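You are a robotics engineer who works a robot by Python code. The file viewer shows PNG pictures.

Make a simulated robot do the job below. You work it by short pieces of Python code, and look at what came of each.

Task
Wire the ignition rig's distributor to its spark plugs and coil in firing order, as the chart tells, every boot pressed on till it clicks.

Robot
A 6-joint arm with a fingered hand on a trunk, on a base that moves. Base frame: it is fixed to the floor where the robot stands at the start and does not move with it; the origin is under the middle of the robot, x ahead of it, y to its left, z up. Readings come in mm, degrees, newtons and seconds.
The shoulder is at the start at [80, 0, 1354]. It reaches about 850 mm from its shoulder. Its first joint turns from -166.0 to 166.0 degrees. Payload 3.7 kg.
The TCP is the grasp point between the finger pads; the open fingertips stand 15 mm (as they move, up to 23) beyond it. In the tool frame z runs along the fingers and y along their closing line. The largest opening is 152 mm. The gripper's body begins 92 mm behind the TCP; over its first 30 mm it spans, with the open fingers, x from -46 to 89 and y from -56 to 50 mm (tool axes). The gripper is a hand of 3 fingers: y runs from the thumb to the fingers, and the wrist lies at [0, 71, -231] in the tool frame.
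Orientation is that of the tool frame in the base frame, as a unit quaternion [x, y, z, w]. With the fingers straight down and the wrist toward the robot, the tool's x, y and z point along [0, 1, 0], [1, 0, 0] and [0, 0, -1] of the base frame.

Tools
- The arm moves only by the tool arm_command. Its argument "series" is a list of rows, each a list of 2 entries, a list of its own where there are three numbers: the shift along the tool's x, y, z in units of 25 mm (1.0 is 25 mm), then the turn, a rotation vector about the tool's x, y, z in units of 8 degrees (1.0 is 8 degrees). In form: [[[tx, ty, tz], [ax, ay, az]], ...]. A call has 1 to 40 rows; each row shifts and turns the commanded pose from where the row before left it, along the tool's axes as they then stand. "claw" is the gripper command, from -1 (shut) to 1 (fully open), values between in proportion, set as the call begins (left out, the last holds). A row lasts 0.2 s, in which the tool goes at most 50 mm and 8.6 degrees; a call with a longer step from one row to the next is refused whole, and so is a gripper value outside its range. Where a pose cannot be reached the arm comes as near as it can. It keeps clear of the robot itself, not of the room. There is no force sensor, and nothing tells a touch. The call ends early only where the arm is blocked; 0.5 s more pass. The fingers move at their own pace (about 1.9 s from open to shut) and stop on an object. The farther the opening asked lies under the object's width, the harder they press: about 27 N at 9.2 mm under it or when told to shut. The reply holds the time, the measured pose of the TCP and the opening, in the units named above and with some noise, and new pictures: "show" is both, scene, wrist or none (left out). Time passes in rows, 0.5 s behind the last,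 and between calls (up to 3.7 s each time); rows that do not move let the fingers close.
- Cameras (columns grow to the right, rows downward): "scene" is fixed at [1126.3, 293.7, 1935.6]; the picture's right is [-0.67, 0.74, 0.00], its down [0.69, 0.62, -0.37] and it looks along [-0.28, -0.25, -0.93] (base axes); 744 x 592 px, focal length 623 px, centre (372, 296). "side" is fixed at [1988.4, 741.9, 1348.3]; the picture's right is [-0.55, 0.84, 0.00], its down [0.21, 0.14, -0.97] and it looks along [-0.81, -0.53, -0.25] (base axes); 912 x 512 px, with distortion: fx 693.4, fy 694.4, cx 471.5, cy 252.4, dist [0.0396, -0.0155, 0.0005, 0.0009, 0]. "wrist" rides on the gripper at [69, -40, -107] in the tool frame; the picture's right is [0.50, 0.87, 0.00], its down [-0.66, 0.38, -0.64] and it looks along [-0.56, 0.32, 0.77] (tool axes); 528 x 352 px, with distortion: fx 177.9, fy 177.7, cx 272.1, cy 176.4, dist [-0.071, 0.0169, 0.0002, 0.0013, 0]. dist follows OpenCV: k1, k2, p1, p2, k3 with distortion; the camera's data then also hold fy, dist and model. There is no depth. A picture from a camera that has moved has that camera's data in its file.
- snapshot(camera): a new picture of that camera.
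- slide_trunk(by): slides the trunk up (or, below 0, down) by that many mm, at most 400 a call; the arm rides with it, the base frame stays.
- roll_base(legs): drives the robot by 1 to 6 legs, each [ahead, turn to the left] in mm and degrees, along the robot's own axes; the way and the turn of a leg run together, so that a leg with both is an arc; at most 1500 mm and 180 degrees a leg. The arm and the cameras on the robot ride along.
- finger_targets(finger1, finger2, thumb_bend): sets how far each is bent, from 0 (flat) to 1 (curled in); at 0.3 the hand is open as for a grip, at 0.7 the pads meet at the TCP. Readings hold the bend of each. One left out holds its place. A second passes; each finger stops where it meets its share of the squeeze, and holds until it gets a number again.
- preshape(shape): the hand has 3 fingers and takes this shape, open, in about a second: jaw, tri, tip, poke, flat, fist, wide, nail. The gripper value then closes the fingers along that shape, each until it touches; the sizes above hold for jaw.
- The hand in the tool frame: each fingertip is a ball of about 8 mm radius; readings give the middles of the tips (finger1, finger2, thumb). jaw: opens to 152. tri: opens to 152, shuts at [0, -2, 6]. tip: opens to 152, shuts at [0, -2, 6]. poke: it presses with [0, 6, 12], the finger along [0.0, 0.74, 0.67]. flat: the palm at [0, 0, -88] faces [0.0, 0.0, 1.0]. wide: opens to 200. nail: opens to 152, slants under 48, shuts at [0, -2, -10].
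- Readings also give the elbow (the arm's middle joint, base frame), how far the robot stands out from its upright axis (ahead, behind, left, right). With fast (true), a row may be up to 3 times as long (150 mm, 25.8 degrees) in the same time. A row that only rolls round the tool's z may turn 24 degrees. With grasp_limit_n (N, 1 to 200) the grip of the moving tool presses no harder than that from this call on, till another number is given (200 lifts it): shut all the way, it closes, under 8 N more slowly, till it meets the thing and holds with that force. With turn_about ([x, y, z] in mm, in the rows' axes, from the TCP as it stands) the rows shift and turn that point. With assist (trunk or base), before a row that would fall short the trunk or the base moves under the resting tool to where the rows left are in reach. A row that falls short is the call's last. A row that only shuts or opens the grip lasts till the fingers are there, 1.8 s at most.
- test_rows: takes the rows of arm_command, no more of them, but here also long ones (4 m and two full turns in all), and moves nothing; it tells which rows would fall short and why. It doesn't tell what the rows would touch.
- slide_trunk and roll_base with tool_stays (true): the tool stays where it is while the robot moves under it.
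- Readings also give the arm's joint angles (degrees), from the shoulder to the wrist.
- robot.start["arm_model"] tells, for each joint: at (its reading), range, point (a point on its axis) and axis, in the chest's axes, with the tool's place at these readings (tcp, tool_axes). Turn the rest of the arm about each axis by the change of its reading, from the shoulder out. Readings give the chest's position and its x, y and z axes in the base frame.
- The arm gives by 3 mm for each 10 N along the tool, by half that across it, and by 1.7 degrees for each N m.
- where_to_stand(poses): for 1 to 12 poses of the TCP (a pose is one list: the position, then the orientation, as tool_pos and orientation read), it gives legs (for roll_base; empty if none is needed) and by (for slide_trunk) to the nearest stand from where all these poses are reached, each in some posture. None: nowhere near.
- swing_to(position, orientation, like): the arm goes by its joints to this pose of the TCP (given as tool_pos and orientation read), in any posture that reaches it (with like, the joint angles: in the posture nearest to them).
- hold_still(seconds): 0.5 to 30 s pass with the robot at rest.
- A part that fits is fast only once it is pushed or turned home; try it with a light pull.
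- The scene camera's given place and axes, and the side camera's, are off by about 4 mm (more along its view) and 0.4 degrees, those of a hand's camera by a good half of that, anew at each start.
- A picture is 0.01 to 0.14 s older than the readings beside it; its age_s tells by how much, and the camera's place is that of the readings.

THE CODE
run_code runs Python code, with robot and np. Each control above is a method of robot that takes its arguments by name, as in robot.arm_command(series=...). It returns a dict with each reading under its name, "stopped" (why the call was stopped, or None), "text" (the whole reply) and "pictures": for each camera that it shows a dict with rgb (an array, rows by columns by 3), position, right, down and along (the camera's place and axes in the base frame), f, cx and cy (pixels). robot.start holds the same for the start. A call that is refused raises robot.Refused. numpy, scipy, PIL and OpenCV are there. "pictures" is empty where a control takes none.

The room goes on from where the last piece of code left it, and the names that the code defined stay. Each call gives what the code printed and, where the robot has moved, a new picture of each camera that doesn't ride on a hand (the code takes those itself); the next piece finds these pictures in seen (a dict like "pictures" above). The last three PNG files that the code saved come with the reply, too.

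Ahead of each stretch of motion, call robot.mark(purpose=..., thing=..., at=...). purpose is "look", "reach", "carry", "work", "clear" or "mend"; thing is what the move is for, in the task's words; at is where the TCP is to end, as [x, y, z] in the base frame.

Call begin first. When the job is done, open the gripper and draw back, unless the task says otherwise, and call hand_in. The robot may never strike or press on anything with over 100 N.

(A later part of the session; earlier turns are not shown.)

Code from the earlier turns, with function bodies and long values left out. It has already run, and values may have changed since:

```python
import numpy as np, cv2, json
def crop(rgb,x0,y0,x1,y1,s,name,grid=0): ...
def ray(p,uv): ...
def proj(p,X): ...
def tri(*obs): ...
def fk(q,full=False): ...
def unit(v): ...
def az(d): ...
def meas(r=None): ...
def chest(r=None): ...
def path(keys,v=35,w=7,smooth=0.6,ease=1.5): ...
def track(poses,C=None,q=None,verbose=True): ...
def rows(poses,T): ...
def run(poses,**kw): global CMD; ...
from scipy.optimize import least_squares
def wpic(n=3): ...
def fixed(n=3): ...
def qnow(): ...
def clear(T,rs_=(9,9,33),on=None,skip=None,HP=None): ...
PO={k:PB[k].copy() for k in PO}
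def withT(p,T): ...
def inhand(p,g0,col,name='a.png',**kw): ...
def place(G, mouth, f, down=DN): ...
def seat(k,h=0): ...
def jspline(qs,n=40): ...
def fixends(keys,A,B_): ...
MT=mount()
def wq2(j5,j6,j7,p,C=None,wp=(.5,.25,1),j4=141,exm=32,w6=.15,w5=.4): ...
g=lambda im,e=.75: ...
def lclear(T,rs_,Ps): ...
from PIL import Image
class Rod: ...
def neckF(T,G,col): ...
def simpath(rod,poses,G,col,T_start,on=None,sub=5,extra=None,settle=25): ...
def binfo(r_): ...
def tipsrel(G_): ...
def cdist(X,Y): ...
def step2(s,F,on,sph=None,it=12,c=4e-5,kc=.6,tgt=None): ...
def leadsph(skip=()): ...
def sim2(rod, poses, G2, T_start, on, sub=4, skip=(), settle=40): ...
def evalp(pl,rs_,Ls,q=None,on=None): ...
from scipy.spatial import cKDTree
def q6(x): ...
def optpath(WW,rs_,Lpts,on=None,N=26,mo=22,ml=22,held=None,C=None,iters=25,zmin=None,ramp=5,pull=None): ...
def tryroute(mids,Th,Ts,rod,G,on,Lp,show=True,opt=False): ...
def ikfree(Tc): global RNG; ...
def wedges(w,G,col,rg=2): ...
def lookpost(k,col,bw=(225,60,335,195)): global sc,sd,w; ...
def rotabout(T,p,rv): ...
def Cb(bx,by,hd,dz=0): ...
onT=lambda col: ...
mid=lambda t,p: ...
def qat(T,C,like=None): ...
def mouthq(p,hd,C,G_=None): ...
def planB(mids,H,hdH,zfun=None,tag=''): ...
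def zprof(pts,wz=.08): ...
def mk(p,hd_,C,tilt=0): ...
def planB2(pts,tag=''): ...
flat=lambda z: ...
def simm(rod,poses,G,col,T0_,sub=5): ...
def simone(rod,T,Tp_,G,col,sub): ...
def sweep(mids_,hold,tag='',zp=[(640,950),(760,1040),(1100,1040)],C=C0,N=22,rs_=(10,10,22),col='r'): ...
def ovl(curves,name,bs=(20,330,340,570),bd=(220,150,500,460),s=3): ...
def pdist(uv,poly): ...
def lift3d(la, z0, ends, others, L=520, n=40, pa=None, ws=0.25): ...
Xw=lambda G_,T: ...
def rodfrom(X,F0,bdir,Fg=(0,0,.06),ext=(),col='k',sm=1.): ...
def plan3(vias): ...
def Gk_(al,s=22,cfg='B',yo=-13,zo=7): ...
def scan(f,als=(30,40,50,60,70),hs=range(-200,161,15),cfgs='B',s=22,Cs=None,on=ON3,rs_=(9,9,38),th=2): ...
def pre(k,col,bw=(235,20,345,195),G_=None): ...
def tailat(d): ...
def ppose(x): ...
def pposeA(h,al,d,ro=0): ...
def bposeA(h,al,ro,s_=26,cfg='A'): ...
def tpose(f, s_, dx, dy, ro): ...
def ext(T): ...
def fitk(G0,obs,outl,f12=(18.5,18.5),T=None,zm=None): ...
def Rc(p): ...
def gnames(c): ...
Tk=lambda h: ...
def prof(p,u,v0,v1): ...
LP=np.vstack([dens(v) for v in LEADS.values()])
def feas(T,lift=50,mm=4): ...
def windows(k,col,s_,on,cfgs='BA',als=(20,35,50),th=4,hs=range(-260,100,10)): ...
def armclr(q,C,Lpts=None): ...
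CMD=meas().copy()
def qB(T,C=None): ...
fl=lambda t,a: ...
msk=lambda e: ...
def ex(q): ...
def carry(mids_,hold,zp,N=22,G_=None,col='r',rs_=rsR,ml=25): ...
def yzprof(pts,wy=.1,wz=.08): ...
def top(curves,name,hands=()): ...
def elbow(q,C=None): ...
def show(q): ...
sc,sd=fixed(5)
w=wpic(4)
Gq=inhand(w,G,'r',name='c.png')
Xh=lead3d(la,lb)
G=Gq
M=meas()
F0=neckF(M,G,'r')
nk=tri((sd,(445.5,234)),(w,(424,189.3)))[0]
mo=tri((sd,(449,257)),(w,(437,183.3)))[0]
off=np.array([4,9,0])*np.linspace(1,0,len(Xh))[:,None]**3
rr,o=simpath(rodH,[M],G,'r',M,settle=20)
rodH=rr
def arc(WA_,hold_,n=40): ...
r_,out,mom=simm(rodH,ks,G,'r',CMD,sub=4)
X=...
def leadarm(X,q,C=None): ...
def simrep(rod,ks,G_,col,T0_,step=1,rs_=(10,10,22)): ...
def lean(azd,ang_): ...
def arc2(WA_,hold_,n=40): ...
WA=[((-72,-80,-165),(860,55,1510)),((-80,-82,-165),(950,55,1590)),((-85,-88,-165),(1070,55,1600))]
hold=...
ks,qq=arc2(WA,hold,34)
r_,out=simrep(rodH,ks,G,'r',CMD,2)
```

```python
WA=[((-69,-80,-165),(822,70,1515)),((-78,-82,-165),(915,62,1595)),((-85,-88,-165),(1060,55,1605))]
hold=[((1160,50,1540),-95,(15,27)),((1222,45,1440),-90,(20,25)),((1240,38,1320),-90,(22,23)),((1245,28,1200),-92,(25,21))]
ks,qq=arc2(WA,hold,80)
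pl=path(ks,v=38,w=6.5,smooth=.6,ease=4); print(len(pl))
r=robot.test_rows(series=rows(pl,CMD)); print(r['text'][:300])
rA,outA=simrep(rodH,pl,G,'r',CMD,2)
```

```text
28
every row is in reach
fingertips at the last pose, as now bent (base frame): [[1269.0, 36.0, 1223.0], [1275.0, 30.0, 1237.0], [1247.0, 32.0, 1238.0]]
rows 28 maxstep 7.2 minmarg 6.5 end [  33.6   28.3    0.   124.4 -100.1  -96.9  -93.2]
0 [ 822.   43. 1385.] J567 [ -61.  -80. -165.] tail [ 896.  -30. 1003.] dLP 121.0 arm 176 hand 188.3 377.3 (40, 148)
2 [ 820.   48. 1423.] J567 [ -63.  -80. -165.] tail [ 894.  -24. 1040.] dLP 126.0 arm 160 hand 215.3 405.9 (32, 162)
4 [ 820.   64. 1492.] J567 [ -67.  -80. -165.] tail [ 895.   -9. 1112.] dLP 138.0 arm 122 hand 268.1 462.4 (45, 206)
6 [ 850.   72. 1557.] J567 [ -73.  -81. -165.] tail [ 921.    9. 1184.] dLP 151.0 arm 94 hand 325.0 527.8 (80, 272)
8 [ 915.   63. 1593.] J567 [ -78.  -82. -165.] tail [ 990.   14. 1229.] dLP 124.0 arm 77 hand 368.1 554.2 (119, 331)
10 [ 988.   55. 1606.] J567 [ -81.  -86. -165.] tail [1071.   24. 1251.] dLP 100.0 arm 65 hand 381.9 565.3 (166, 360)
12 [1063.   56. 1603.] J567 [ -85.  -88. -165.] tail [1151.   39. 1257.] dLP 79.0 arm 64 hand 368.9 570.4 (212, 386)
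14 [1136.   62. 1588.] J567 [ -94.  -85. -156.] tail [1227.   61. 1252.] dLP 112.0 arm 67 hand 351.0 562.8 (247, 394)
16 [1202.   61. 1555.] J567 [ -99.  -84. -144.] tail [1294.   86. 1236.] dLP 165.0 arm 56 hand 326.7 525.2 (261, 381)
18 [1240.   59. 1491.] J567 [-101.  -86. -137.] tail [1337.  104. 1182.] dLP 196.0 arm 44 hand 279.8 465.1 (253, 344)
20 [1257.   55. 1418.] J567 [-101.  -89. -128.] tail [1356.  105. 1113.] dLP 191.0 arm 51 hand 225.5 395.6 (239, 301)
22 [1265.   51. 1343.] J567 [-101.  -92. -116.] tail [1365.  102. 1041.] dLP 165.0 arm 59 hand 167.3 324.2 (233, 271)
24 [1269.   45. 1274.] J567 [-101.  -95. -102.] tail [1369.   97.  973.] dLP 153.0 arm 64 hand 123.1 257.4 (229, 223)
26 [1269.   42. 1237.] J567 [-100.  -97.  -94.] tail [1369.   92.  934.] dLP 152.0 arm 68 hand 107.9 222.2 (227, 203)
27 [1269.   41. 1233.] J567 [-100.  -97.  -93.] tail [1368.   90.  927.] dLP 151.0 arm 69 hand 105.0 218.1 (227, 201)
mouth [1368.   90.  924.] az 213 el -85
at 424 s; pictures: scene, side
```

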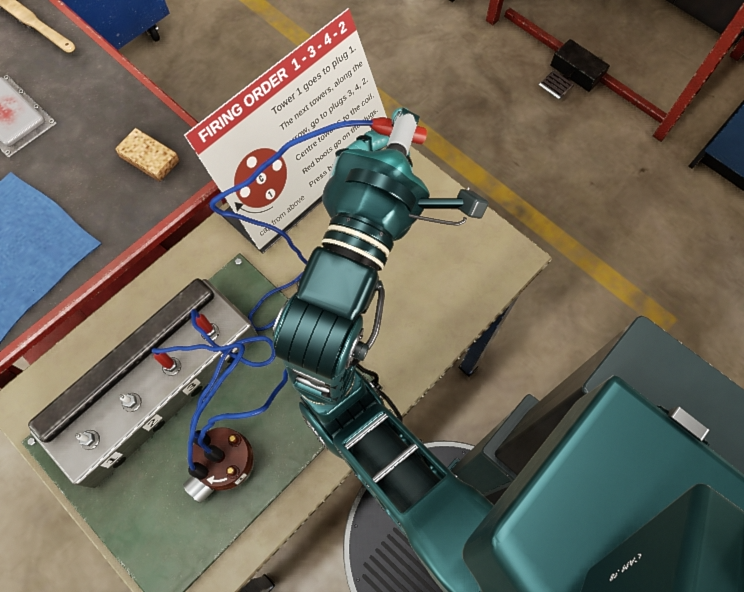

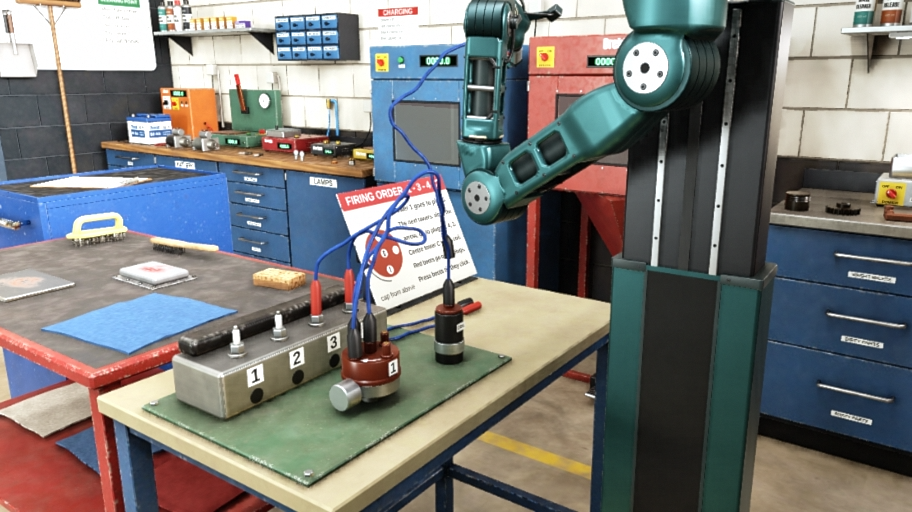

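```python
hold=[((1160,50,1540),-95,(15,27)),((1222,45,1440),-90,(20,25)),((1242,35,1285),-90.5,(23,22.5))]
ks,qq=arc2(WA,hold,80); pl=path(ks,v=38,w=6.5,smooth=.6,ease=4); print(len(pl)); track(pl)
robot.mark(purpose='carry',thing='lead for plug 2, by its red boot',at=pl[-1][:3,3].round().tolist())
Tprev=CMD.copy(); r=run(pl); print(r['fingertips'],r['stopped'])
rA,outA,_=simm(rodH,pl,G,'r',Tprev,sub=4)
sc,sd=fixed(4); w=wpic(3)
ovl([outA[-1]],'a.png',bs=(0,330,300,592),bd=(180,0,480,400),s=3.5)
Image.fromarray(g(w['rgb'],.7)).resize((1056,704)).save('b.png')
```

```text
26
rows 26 maxstep 6.8 minmarg 6.5 end [  32.8   41.     0.   128.  -101.3  -92.8 -111.1]
t 429.6 pos [1267.4, 46.4, 1316.8] dev [ 0.9 -2.  -0.1] ang [ 0.1 -0.  -0.2] q [33.0, 41.3, 0.0, 127.7, -101.2, -93.0, -111.0] stopped None
[[7.3, 4.5, 8.3], [-9.4, 4.9, 8.4], [-0.1, -21.8, 9.8]] None
at 431 s; pictures: scene, side, a.png, b.png
```

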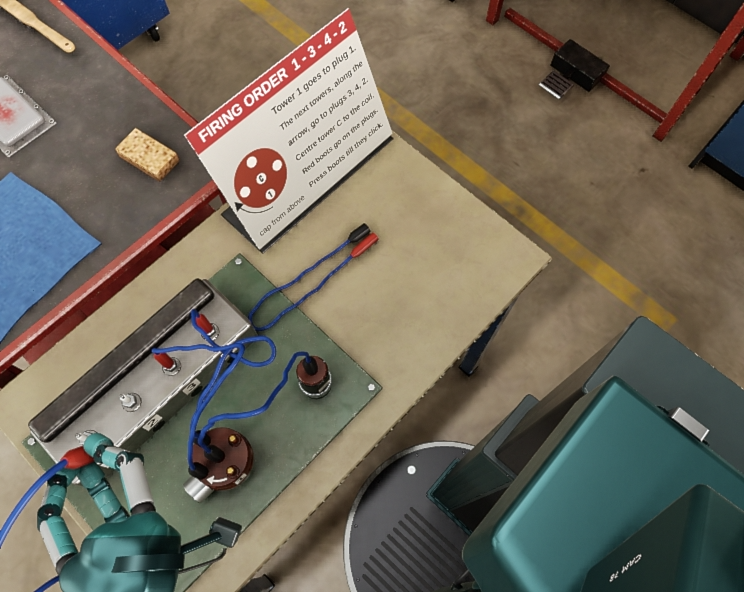

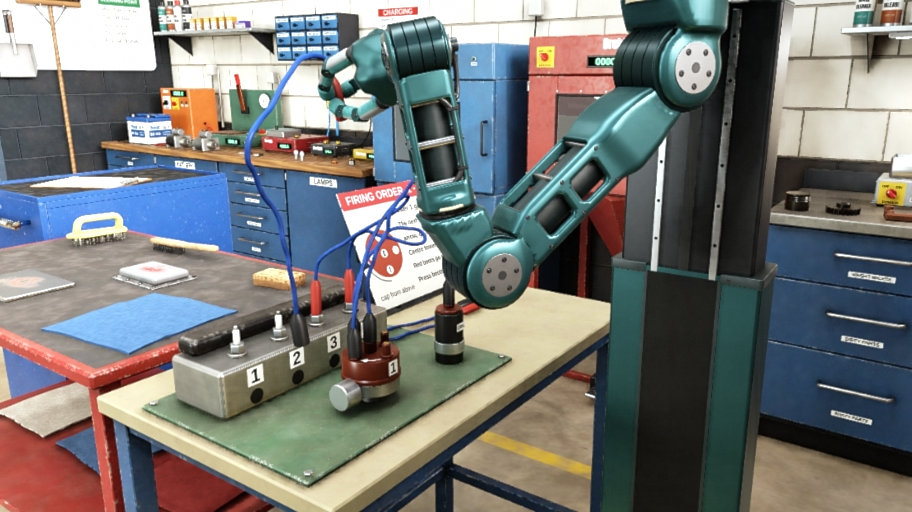

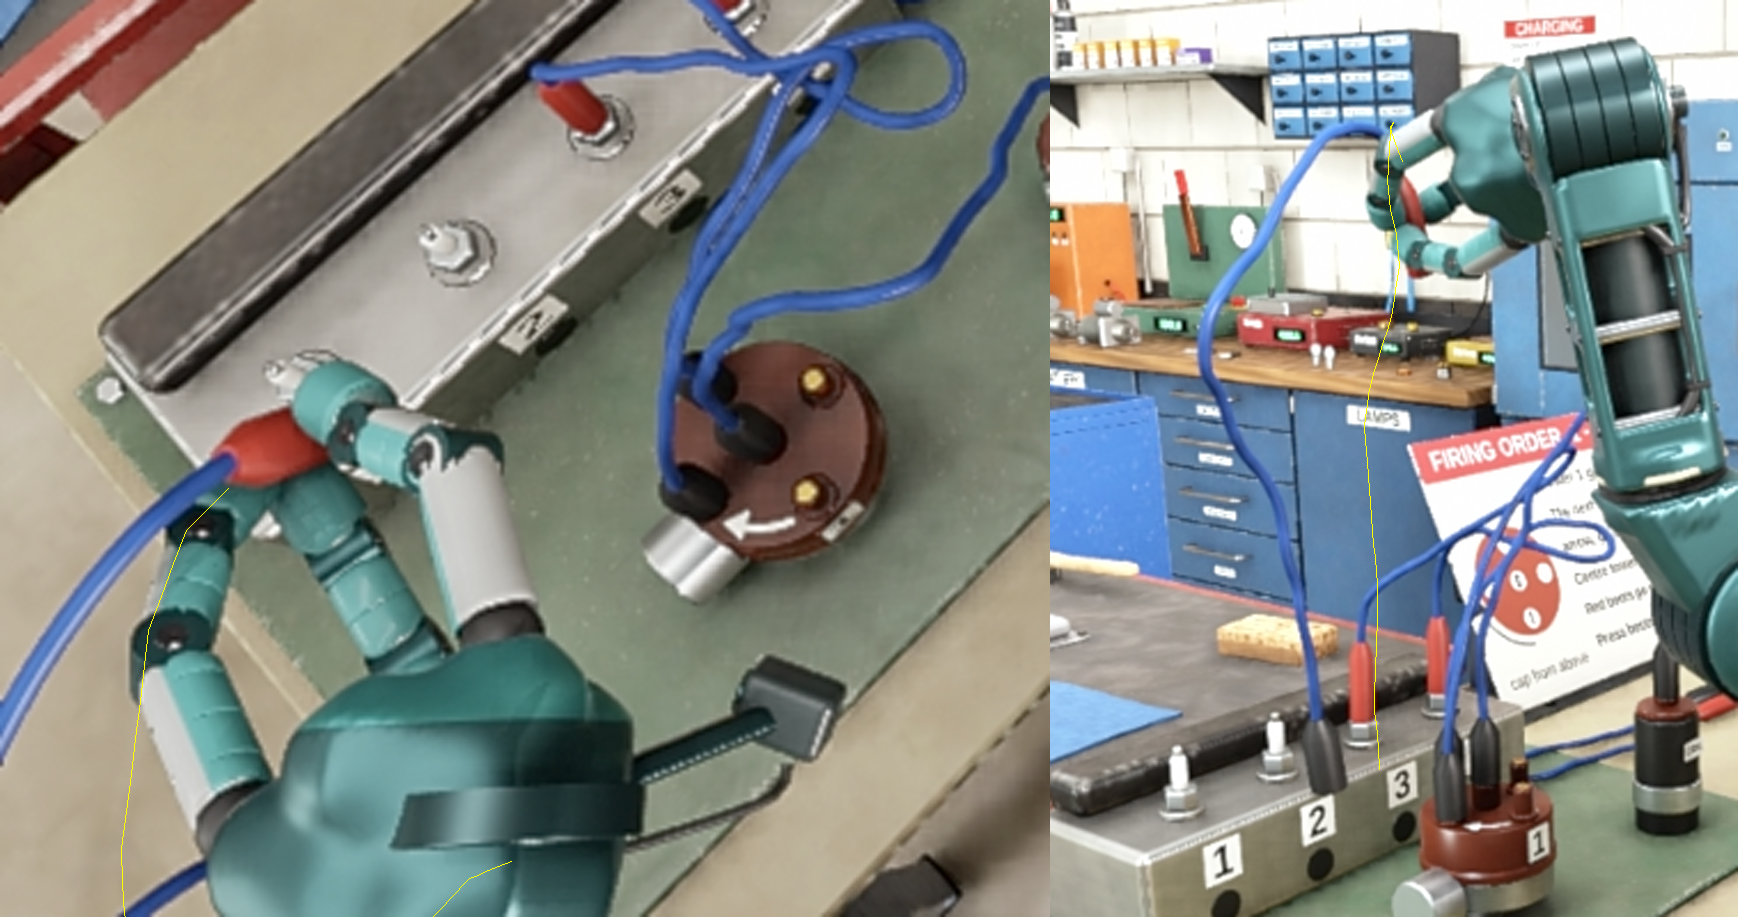

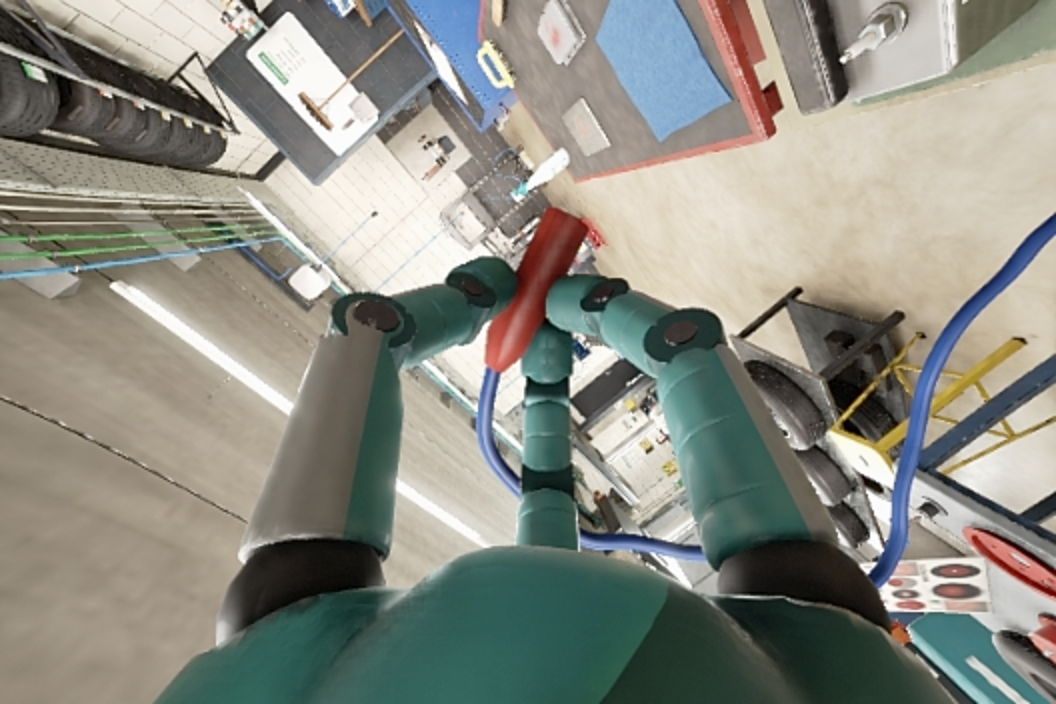

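```python
sc,sd=fixed(5); w=wpic(4)
crop(g(sd['rgb'],.8),230,35,370,360,5,'a.png',10); crop(g(sc['rgb'],.8),0,420,160,592,7,'b.png',10)
M=meas(); Gq=inhand(w,G,'r',name='c.png'); tipsrel(Gq); print(proj(sc,M[:3,:3]@(Gq[0]-Gq[1]*65.4)+M[:3,3]))
```

```text
mouth in tool [ 30.9 -10.1  28.5] axis [89.6  0.1 44.5] tilt 26.4 tips s [30.1 45.  36.1] dist [16.5 15.1 12. ] h [-7.6 -0.1 -2.9]
G [ 30.9 -10.1  28.5] [89.6  0.1 44.5] s [30.1 45.  36.1] h [-7.6 -0.1 -2.9] lat [ 14.7  15.1 -11.6]
[ 62.4 459.6]
at 431 s; pictures: a.png, b.png, c.png
```

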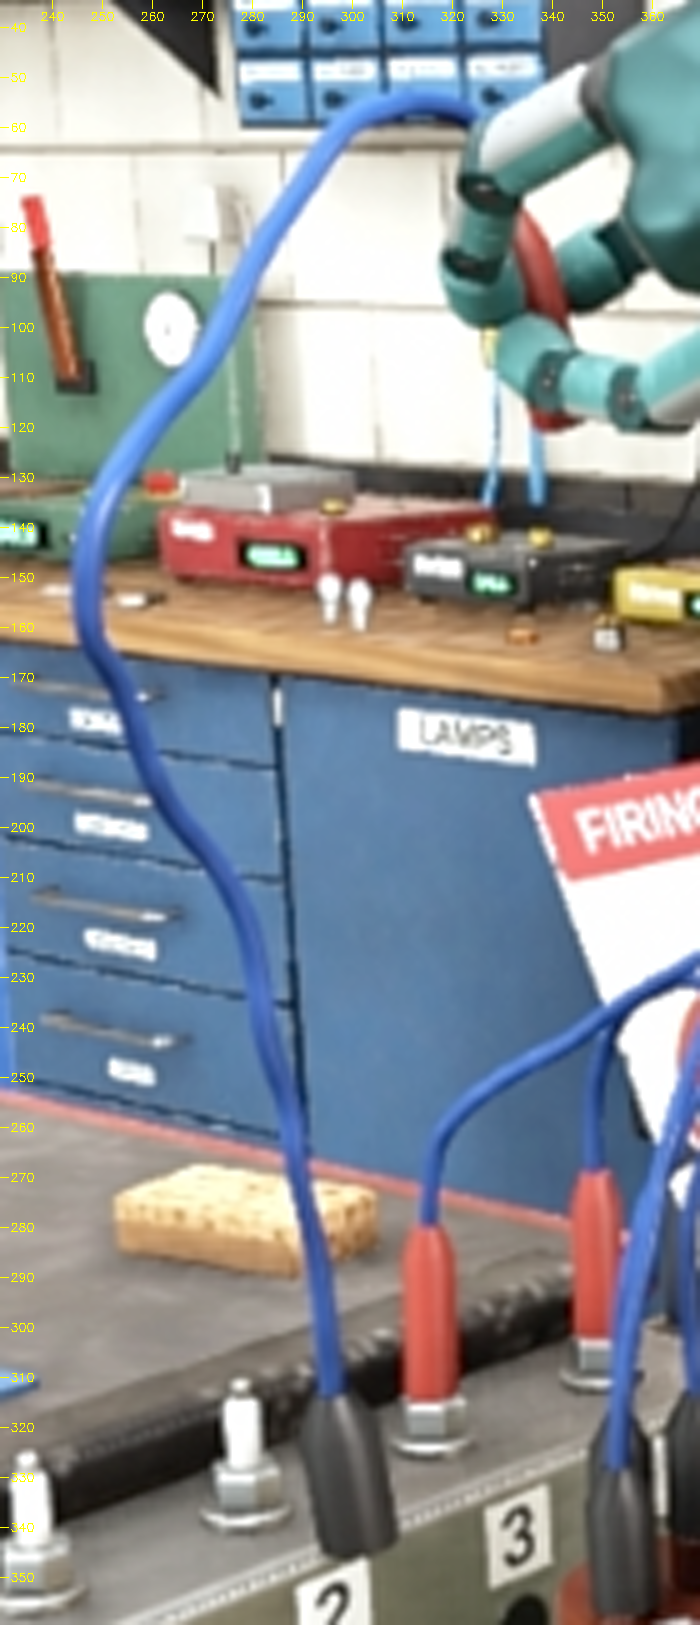

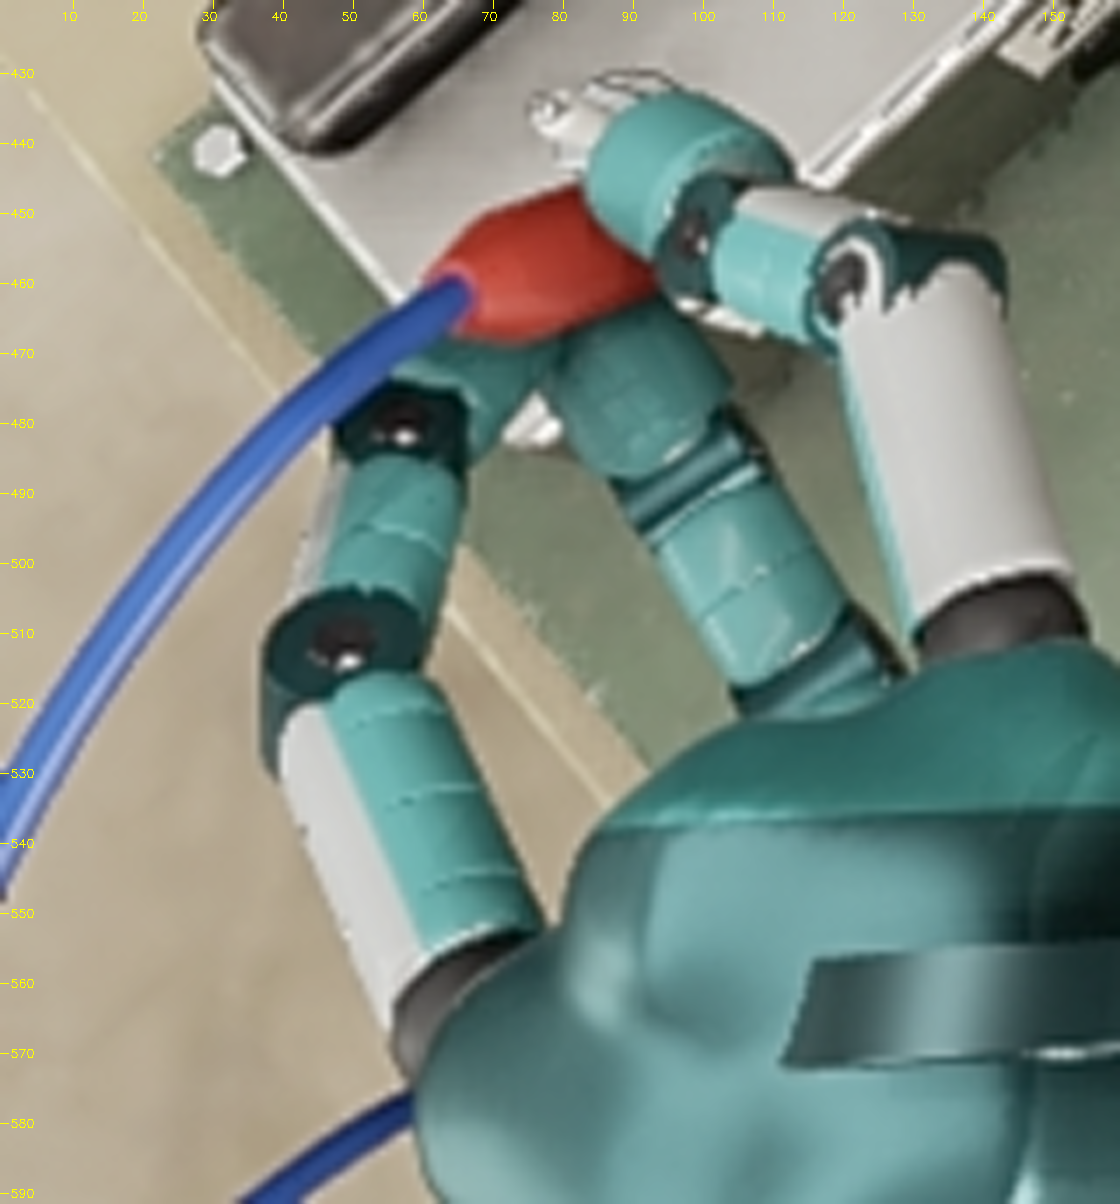

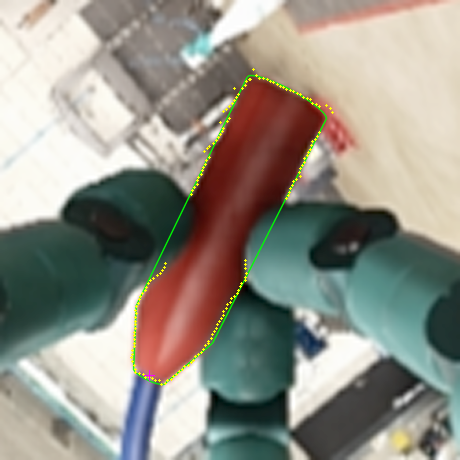

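```python
def liftd(pa,la,d0,start,others,L=510,n=40,ws=.25,end=None):
    l=np.array(la,float); s=np.r_[0,np.cumsum(np.linalg.norm(np.diff(l,axis=0),axis=1))]; t=np.linspace(0,s[-1],n); U=np.c_[np.interp(t,s,l[:,0]),np.interp(t,s,l[:,1])]
    o=pa['position']; Rr=np.array([unit(ray(pa,u)[1]) for u in U]); di=np.interp(t/t[-1],np.linspace(0,1,len(d0)),d0)
    def P(z): return np.vstack([start,o+Rr*z[:,None]]+([] if end is None else [end]))
    def f(z):
        X=P(z); d=np.diff(X,axis=0); ln=np.linalg.norm(d,axis=1); tn=d/ln[:,None]
        r_=[(np.diff(tn,axis=0)/np.sqrt((ln[1:]+ln[:-1])/2)[:,None]).ravel()*40*ws,[(ln.sum()-L)/4]]
        for pv,pts_,sg in others:
            poly=[proj(pv,x) for x in X if (x-pv['position'])@pv['along']>10]; r_.append([pdist(np.array(u,float),poly)/sg for u in pts_])
        return np.concatenate(r_)
    s_=least_squares(f,di,loss='soft_l1',max_nfev=30); X=P(s_.x); print('len',round(np.linalg.norm(np.diff(X,axis=0),axis=1).sum()),'cost',round(s_.cost,1),X[::3].round().astype(int).tolist(),X[-1]); return X
F0=neckF(M,G,'r'); print(F0[:3,3],np.linalg.norm(F0[:3,3]-sd['position']))
ls=[(323,57.5),(314,55),(305,56.5),(297,62),(289,73),(281,86),(275,98),(269,109),(260,119),(252,130),(248,142),(247,154),(248,163),(253,174),(258,187),(263,197),(272,208),(278,219),(281,233),(285,248),(288,262),(291,278),(294,295),(296,313)]
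wp=[(243,200),(243,220),(250,238),(295,271),(320,272),(348,276),(440,290),(449,270),(451,245),(458,215),(465,185),(478,160),(500,138),(524,113)]
sp_=[(55,467),(40,480),(25,497),(12,517),(0,540),(36,591),(57,578)]
Xh=liftd(sd,ls,[960,870,820,850,880,890],np.array([F0[:3,3],F0[:3,3]+F0[:3,0]*8]),[(w,wp,2.),(sc,sp_,1.5)],L=510)
print([proj(sd,x).round() for x in Xh[[0,-1]]]); print('dist by boot width',693.4*22.4/17.2)
```

```text
[1265.9   42.8 1345.3] 1003.4045807844201
len 510 cost 10.5 [[1266, 43, 1345], [1303, 49, 1369], [1354, 65, 1357], [1382, 70, 1334], [1414, 84, 1311], [1445, 94, 1292], [1461, 93, 1270], [1452, 83, 1242], [1432, 70, 1213], [1406, 60, 1184], [1392, 57, 1154], [1386, 57, 1122], [1380, 56, 1090], [1378, 58, 1058]] [1377.8   59.5 1036. ]
[array([333.,  74.]), array([296., 313.])]
dist by boot width 903.0325581395348
at 431 s; pictures: none, as the robot has not moved
```

```python
G=((G[0]+Gq[0])/2,unit(G[1]+Gq[1])); F0=neckF(M,G,'r'); o_=sd['position']; dm=np.linalg.norm(Xh[-1]-o_); mo=o_+unit(ray(sd,(300.5,344))[1])*(dm+14); print(mo,np.linalg.norm(mo-Xh[-1]))
rodH=rodfrom(np.vstack([F0[:3,3],Xh[1:]]),F0,unit(mo-Xh[-1]),Fg=(0,0,0))
hold=[((1240,35,1200),-92,(32,21)),((1244,22,1115),-96,(38,17)),((1252,-25,1048),-101,(40,10)),((1252,-88,1002),-107,(40,3)),((1236,-143,977),-112,(0,0))]
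ks,qq=arc2([],hold,60); pl=path(ks,v=28,w=6,smooth=.6,ease=3); print(len(pl))
r_,out=simrep(rodH,pl,G,'r',CMD,1)
top(out[1::2],'b.png')
```

```text
[1376.4   62.4  991.8] 44.350754007984705
moments [39. 26. 12.  2. 10. 15. 10.  4.  2.  1.  0.]
18
rows 18 maxstep 8.9 minmarg 7.8 end [  53.8   42.6    0.    55.   -70.5 -103.6  -23.4]
0 [1267.   48. 1312.] J567 [-101.  -93. -110.] tail [1378.   62.  993.] dLP 150.0 arm 146 hand 144.7 294.2 (231, 247)
1 [1267.   49. 1299.] J567 [-101.  -93. -107.] tail [1379.   64.  982.] dLP 151.0 arm 143 hand 136.0 281.2 (231, 236)
2 [1267.   50. 1277.] J567 [-101.  -94. -102.] tail [1379.   69.  962.] dLP 151.0 arm 135 hand 123.0 259.7 (231, 219)
3 [1265.   51. 1250.] J567 [-101.  -95.  -95.] tail [1376.   78.  938.] dLP 152.0 arm 117 hand 111.0 234.1 (232, 200)
4 [1262.   52. 1224.] J567 [-101.  -96.  -86.] tail [1368.   94.  913.] dLP 147.0 arm 83 hand 90.1 208.6 (231, 186)
5 [1261.   49. 1198.] J567 [-100.  -99.  -78.] tail [1358.  111.  891.] dLP 134.0 arm 55 hand 75.5 184.0 (231, 177)
6 [1262.   44. 1172.] J567 [ -99. -101.  -72.] tail [1355.  117.  873.] dLP 124.0 arm 42 hand 68.2 160.4 (231, 172)
7 [1265.   36. 1147.] J567 [ -97. -103.  -66.] tail [1356.  113.  852.] dLP 116.0 arm 38 hand 63.7 138.8 (229, 171)
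8 [1267.   22. 1124.] J567 [ -94. -105.  -59.] tail [1358.  103.  837.] dLP 113.0 arm 33 hand 59.0 117.7 (225, 173)
9 [1269.    5. 1104.] J567 [ -91. -106.  -54.] tail [1358.  102.  837.] dLP 104.0 arm 20 hand 54.8 99.8 (218, 177)
10 [1269.  -14. 1085.] J567 [ -88. -107.  -49.] tail [1358.  101.  837.] dLP 97.0 arm 18 hand 44.6 86.2 (208, 182)
11 [1270.  -34. 1068.] J567 [ -84. -107.  -45.] tail [1359.  100.  837.] dLP 97.0 arm 17 hand 34.7 79.4 (194, 189)
12 [1270.  -57. 1054.] J567 [ -81. -107.  -41.] tail [1359.   98.  837.] dLP 105.0 arm 16 hand 33.2 61.3 (178, 184)
13 [1266.  -80. 1042.] J567 [ -77. -107.  -36.] tail [1359.   97.  837.] dLP 117.0 arm 17 hand 37.4 42.0 (162, 169)
14 [1260. -103. 1030.] J567 [ -74. -106.  -31.] tail [1359.   95.  837.] dLP 106.0 arm 17 hand 22.8 26.5 (146, 155)
15 [1255. -122. 1023.] J567 [ -72. -105.  -27.] tail [1359.   93.  837.] dLP 97.0 arm 18 hand 17.4 20.5 (134, 146)
16 [1251. -134. 1019.] J567 [ -71. -104.  -24.] tail [1358.   90.  837.] dLP 93.0 arm 18 hand 18.7 21.5 (128, 141)
17 [1250. -138. 1017.] J567 [ -71. -104.  -23.] tail [1358.   88.  837.] dLP 92.0 arm 18 hand 19.8 22.6 (126, 140)
mouth [1358.   91.  835.] az 86 el -40
at 431 s; pictures: b.png
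```

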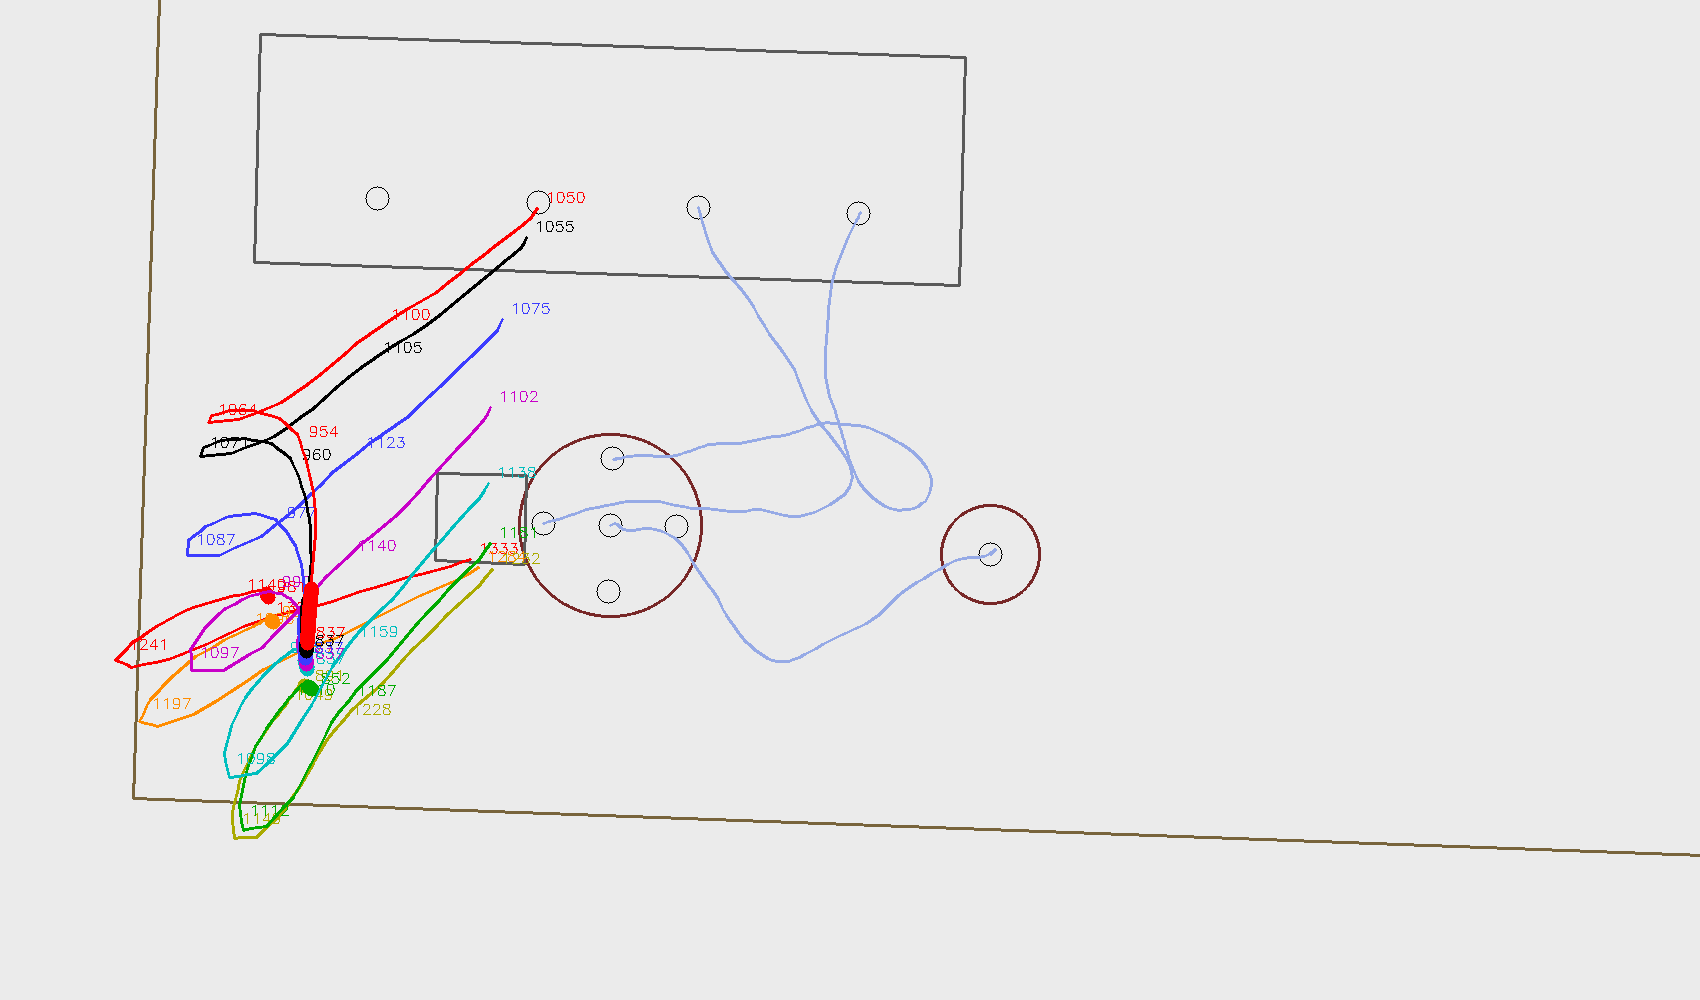

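```python
hold=[((1238,30,1200),-92,(28,21)),((1242,15,1115),-96,(32,17)),((1252,-28,1048),-101,(36,10)),((1253,-88,1002),-107,(38,3)),((1236.4,-143,977),-112,(0,0))]
ks,qq=arc2([],hold,60); pl=path(ks,v=26,w=6,smooth=.6,ease=3.5); print(len(pl))
ok,ms,qs=evalp(pl,(10,10,22),{'LP':LP})
robot.mark(purpose='carry',thing='red boot to plug 2',at=pl[-1][:3,3].round().tolist())
Tprev=CMD.copy(); r=run(pl); print(r['fingertips'],r['stopped'])
rA,outA,_=simm(rodH,pl,G,'r',Tprev,sub=4); print(binfo(rA))
sc,sd=fixed(5); w=wpic(4); pre('p2','r')
ovl([outA[-1]],'c.png',bs=(0,330,300,592),bd=(180,140,480,500),s=3.5)
```

```text
19
rows 19 maxstep 8.2 minmarg 7.7 end [  53.8   42.7    0.    54.9  -70.5 -103.6  -23.3]
clear [294, 284, 266, 242, 217, 193, 170, 148, 128, 109, 93, 83, 73, 53, 36, 24, 20, 21, 22] (20.8, 'T2', 'cam')
LP [99, 99, 99, 99, 97, 80, 69, 64, 58, 55, 51, 40, 33, 36, 32, 21, 18, 19, 20]
ex 196
t 435.7 pos [1250.8, -139.0, 1018.7] dev [ 0.8 -0.9  1.4] ang [ 0.2  0.2 -0.3] q [53.8, 43.2, 0.0, 54.1, -70.4, -103.7, -23.2] stopped None
[[7.3, 4.5, 8.3], [-8.8, 5.5, 6.6], [-0.1, -21.8, 9.8]] None
mouth [1363.   81.  835.] az 85 el -42
{'p1': [390.7, 137.9], 'p2': [290.9, 85.0], 'p3': [194.9, 39.1], 'p4': [105.3, -6.0]}
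at 436 s; pictures: scene, side, b.png, a.png, c.png
```

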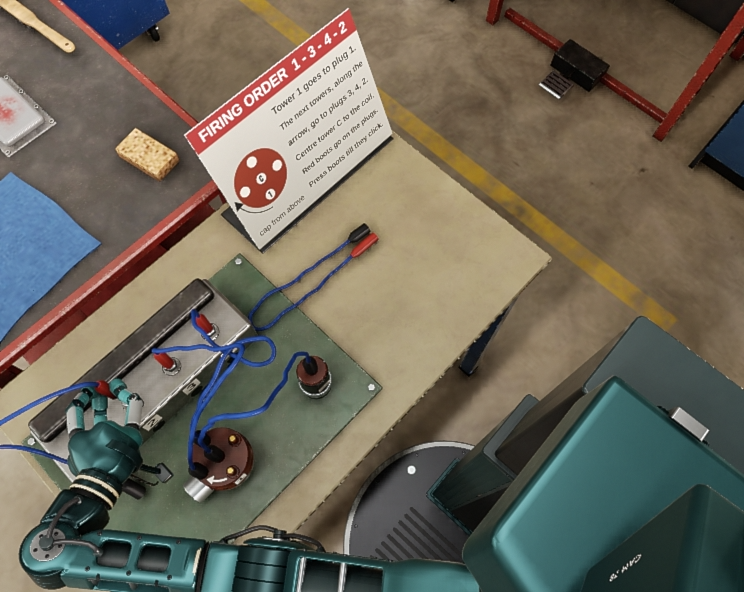

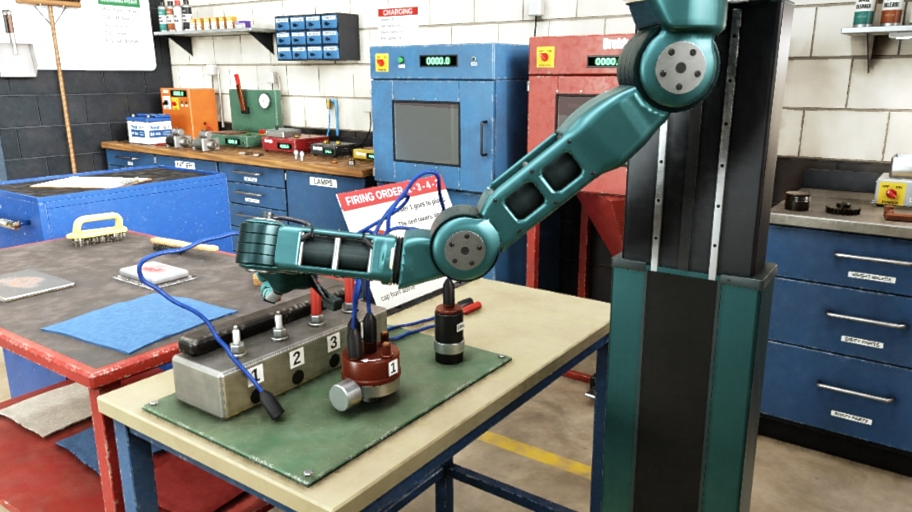

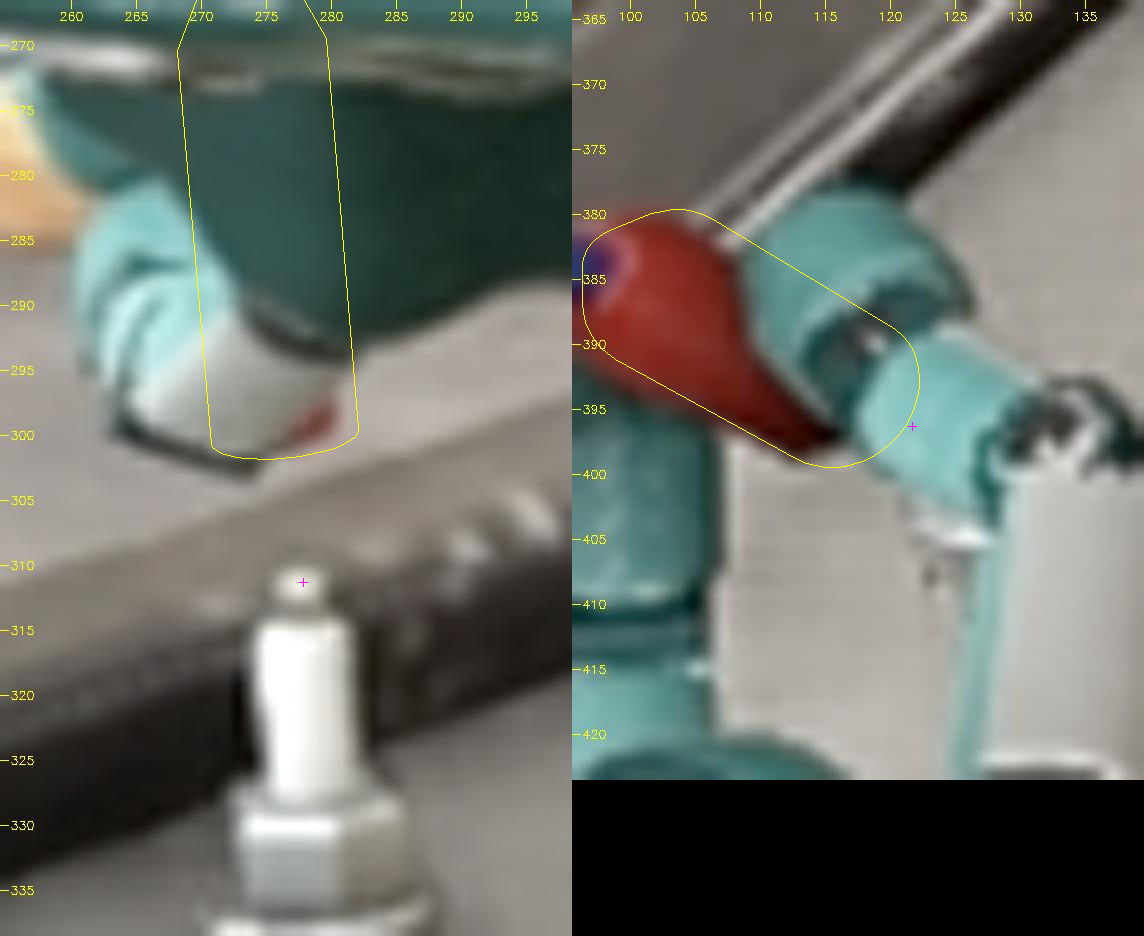

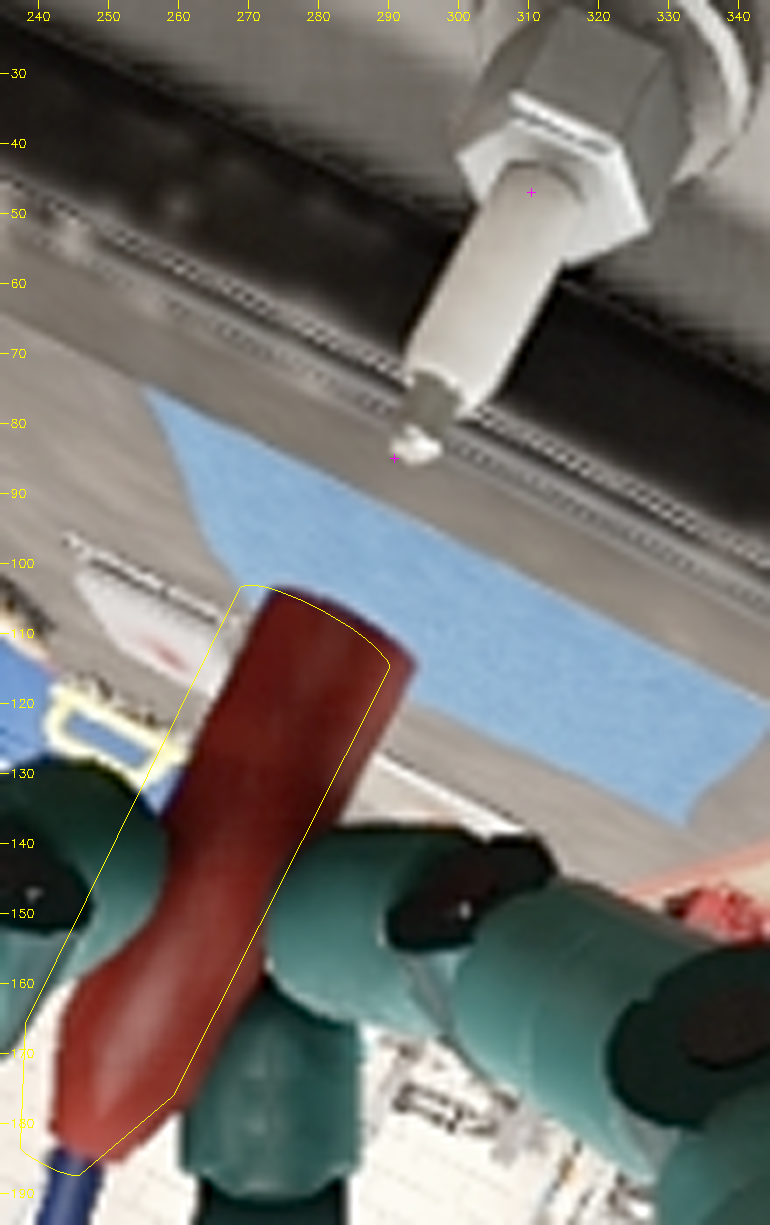

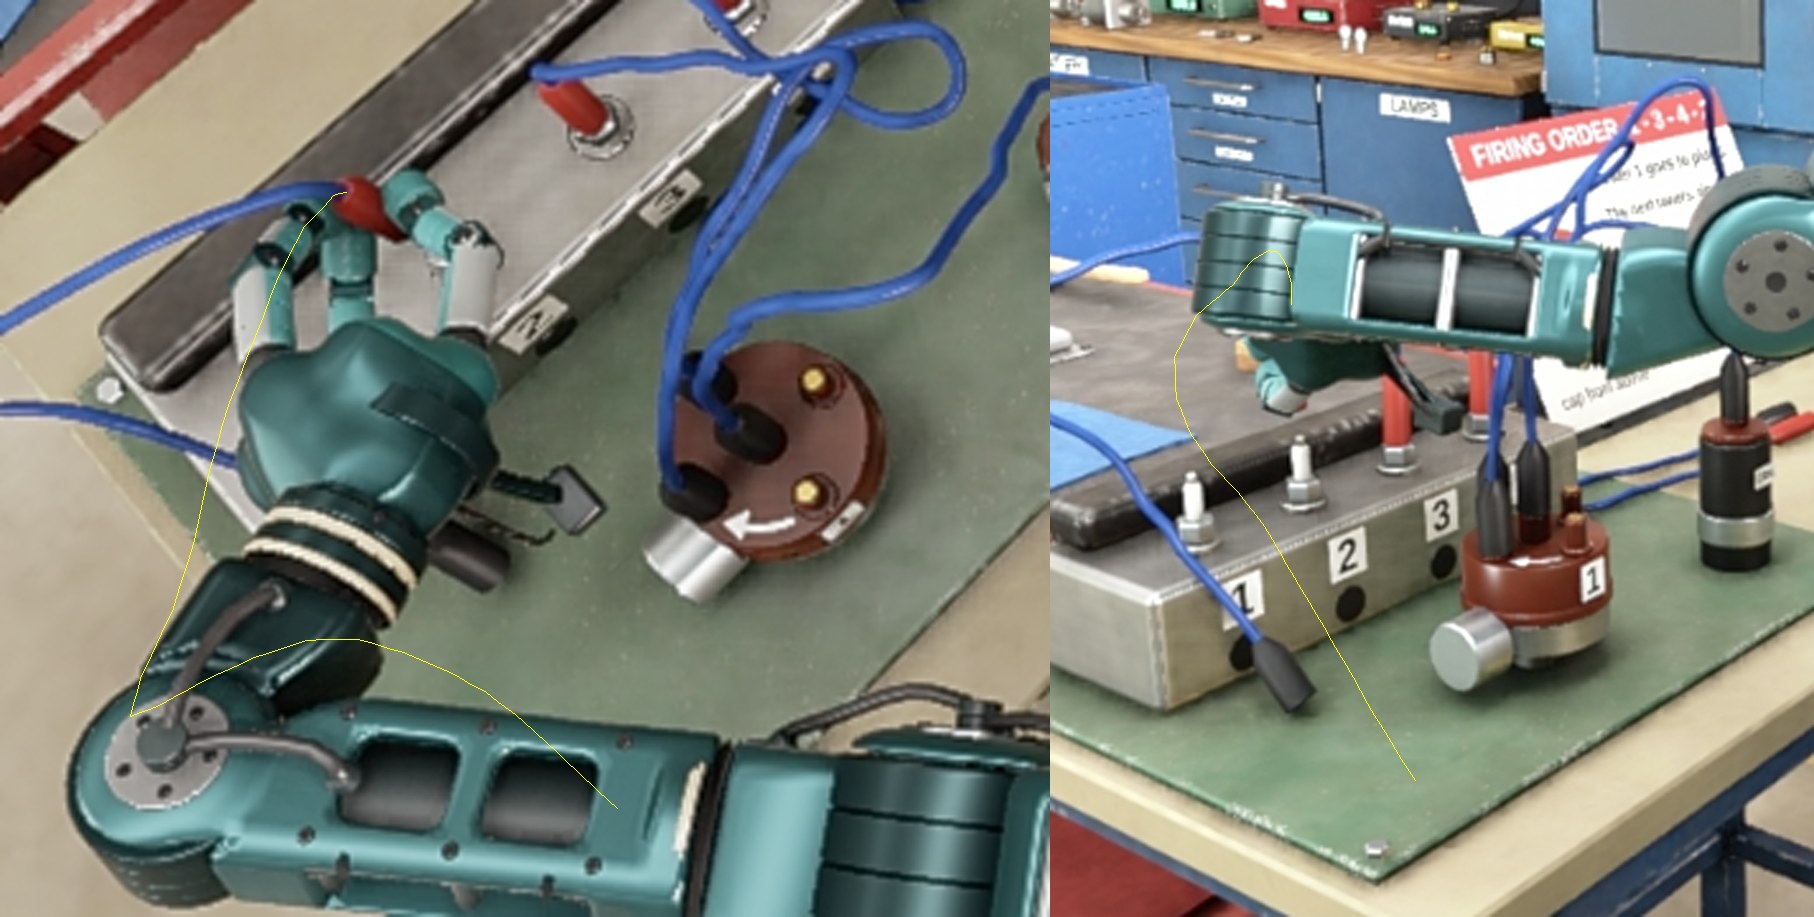

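```python
Gq=inhand(w,G,'r',name='c.png'); Gq=inhand(w,Gq,'r',name='c.png',masks=[lambda e:((e[:,1]<135)|(e[:,1]>163))],rngs=(2,1.5)); tipsrel(Gq)
print({k:proj(withT(w,meas()@MT),PO[k]).round(1).tolist() for k in ('p1','p2')},proj(withT(w,meas()@MT),seat('p2')),proj(withT(w,meas()@MT),seat('p2',25)))
ims=[]
for b in ((275,30,330,95),(375,105,445,160)):
    crop(g(w['rgb'],.8),*b,13,'tmp.jpg',5); ims.append(np.array(Image.open('tmp.jpg')))
H_=max(i.shape[0] for i in ims); Image.fromarray(np.hstack([np.pad(i,((0,H_-i.shape[0]),(0,0),(0,0))) for i in ims])).save('a.png')
crop(g(sc['rgb'],.7),85,372,135,408,24,'b.png',5)
```

```text
mouth in tool [30.3 -9.7 29.7] axis [88.5  1.  46.5] tilt 27.7 tips s [30.1 45.2 36.3] dist [16.7 15.8 12.2] h [-8.3 -2.3 -3.4]
mouth in tool [30.1 -9.6 29.9] axis [88.2  1.2 47.1] tilt 28.1 tips s [30.1 45.1 36.3] dist [16.7 15.8 12.2] h [-8.4 -2.3 -3.4]
G [30.1 -9.6 29.9] [88.2  1.2 47.1] s [30.1 45.1 36.3] h [-8.4 -2.3 -3.4] lat [ 14.5  15.7 -11.7]
{'p1': [395.7, 138.4], 'p2': [295.6, 84.4]} [315.6  46.3] [299.7  76.6]
at 436 s; pictures: c.png, a.png, b.png
```

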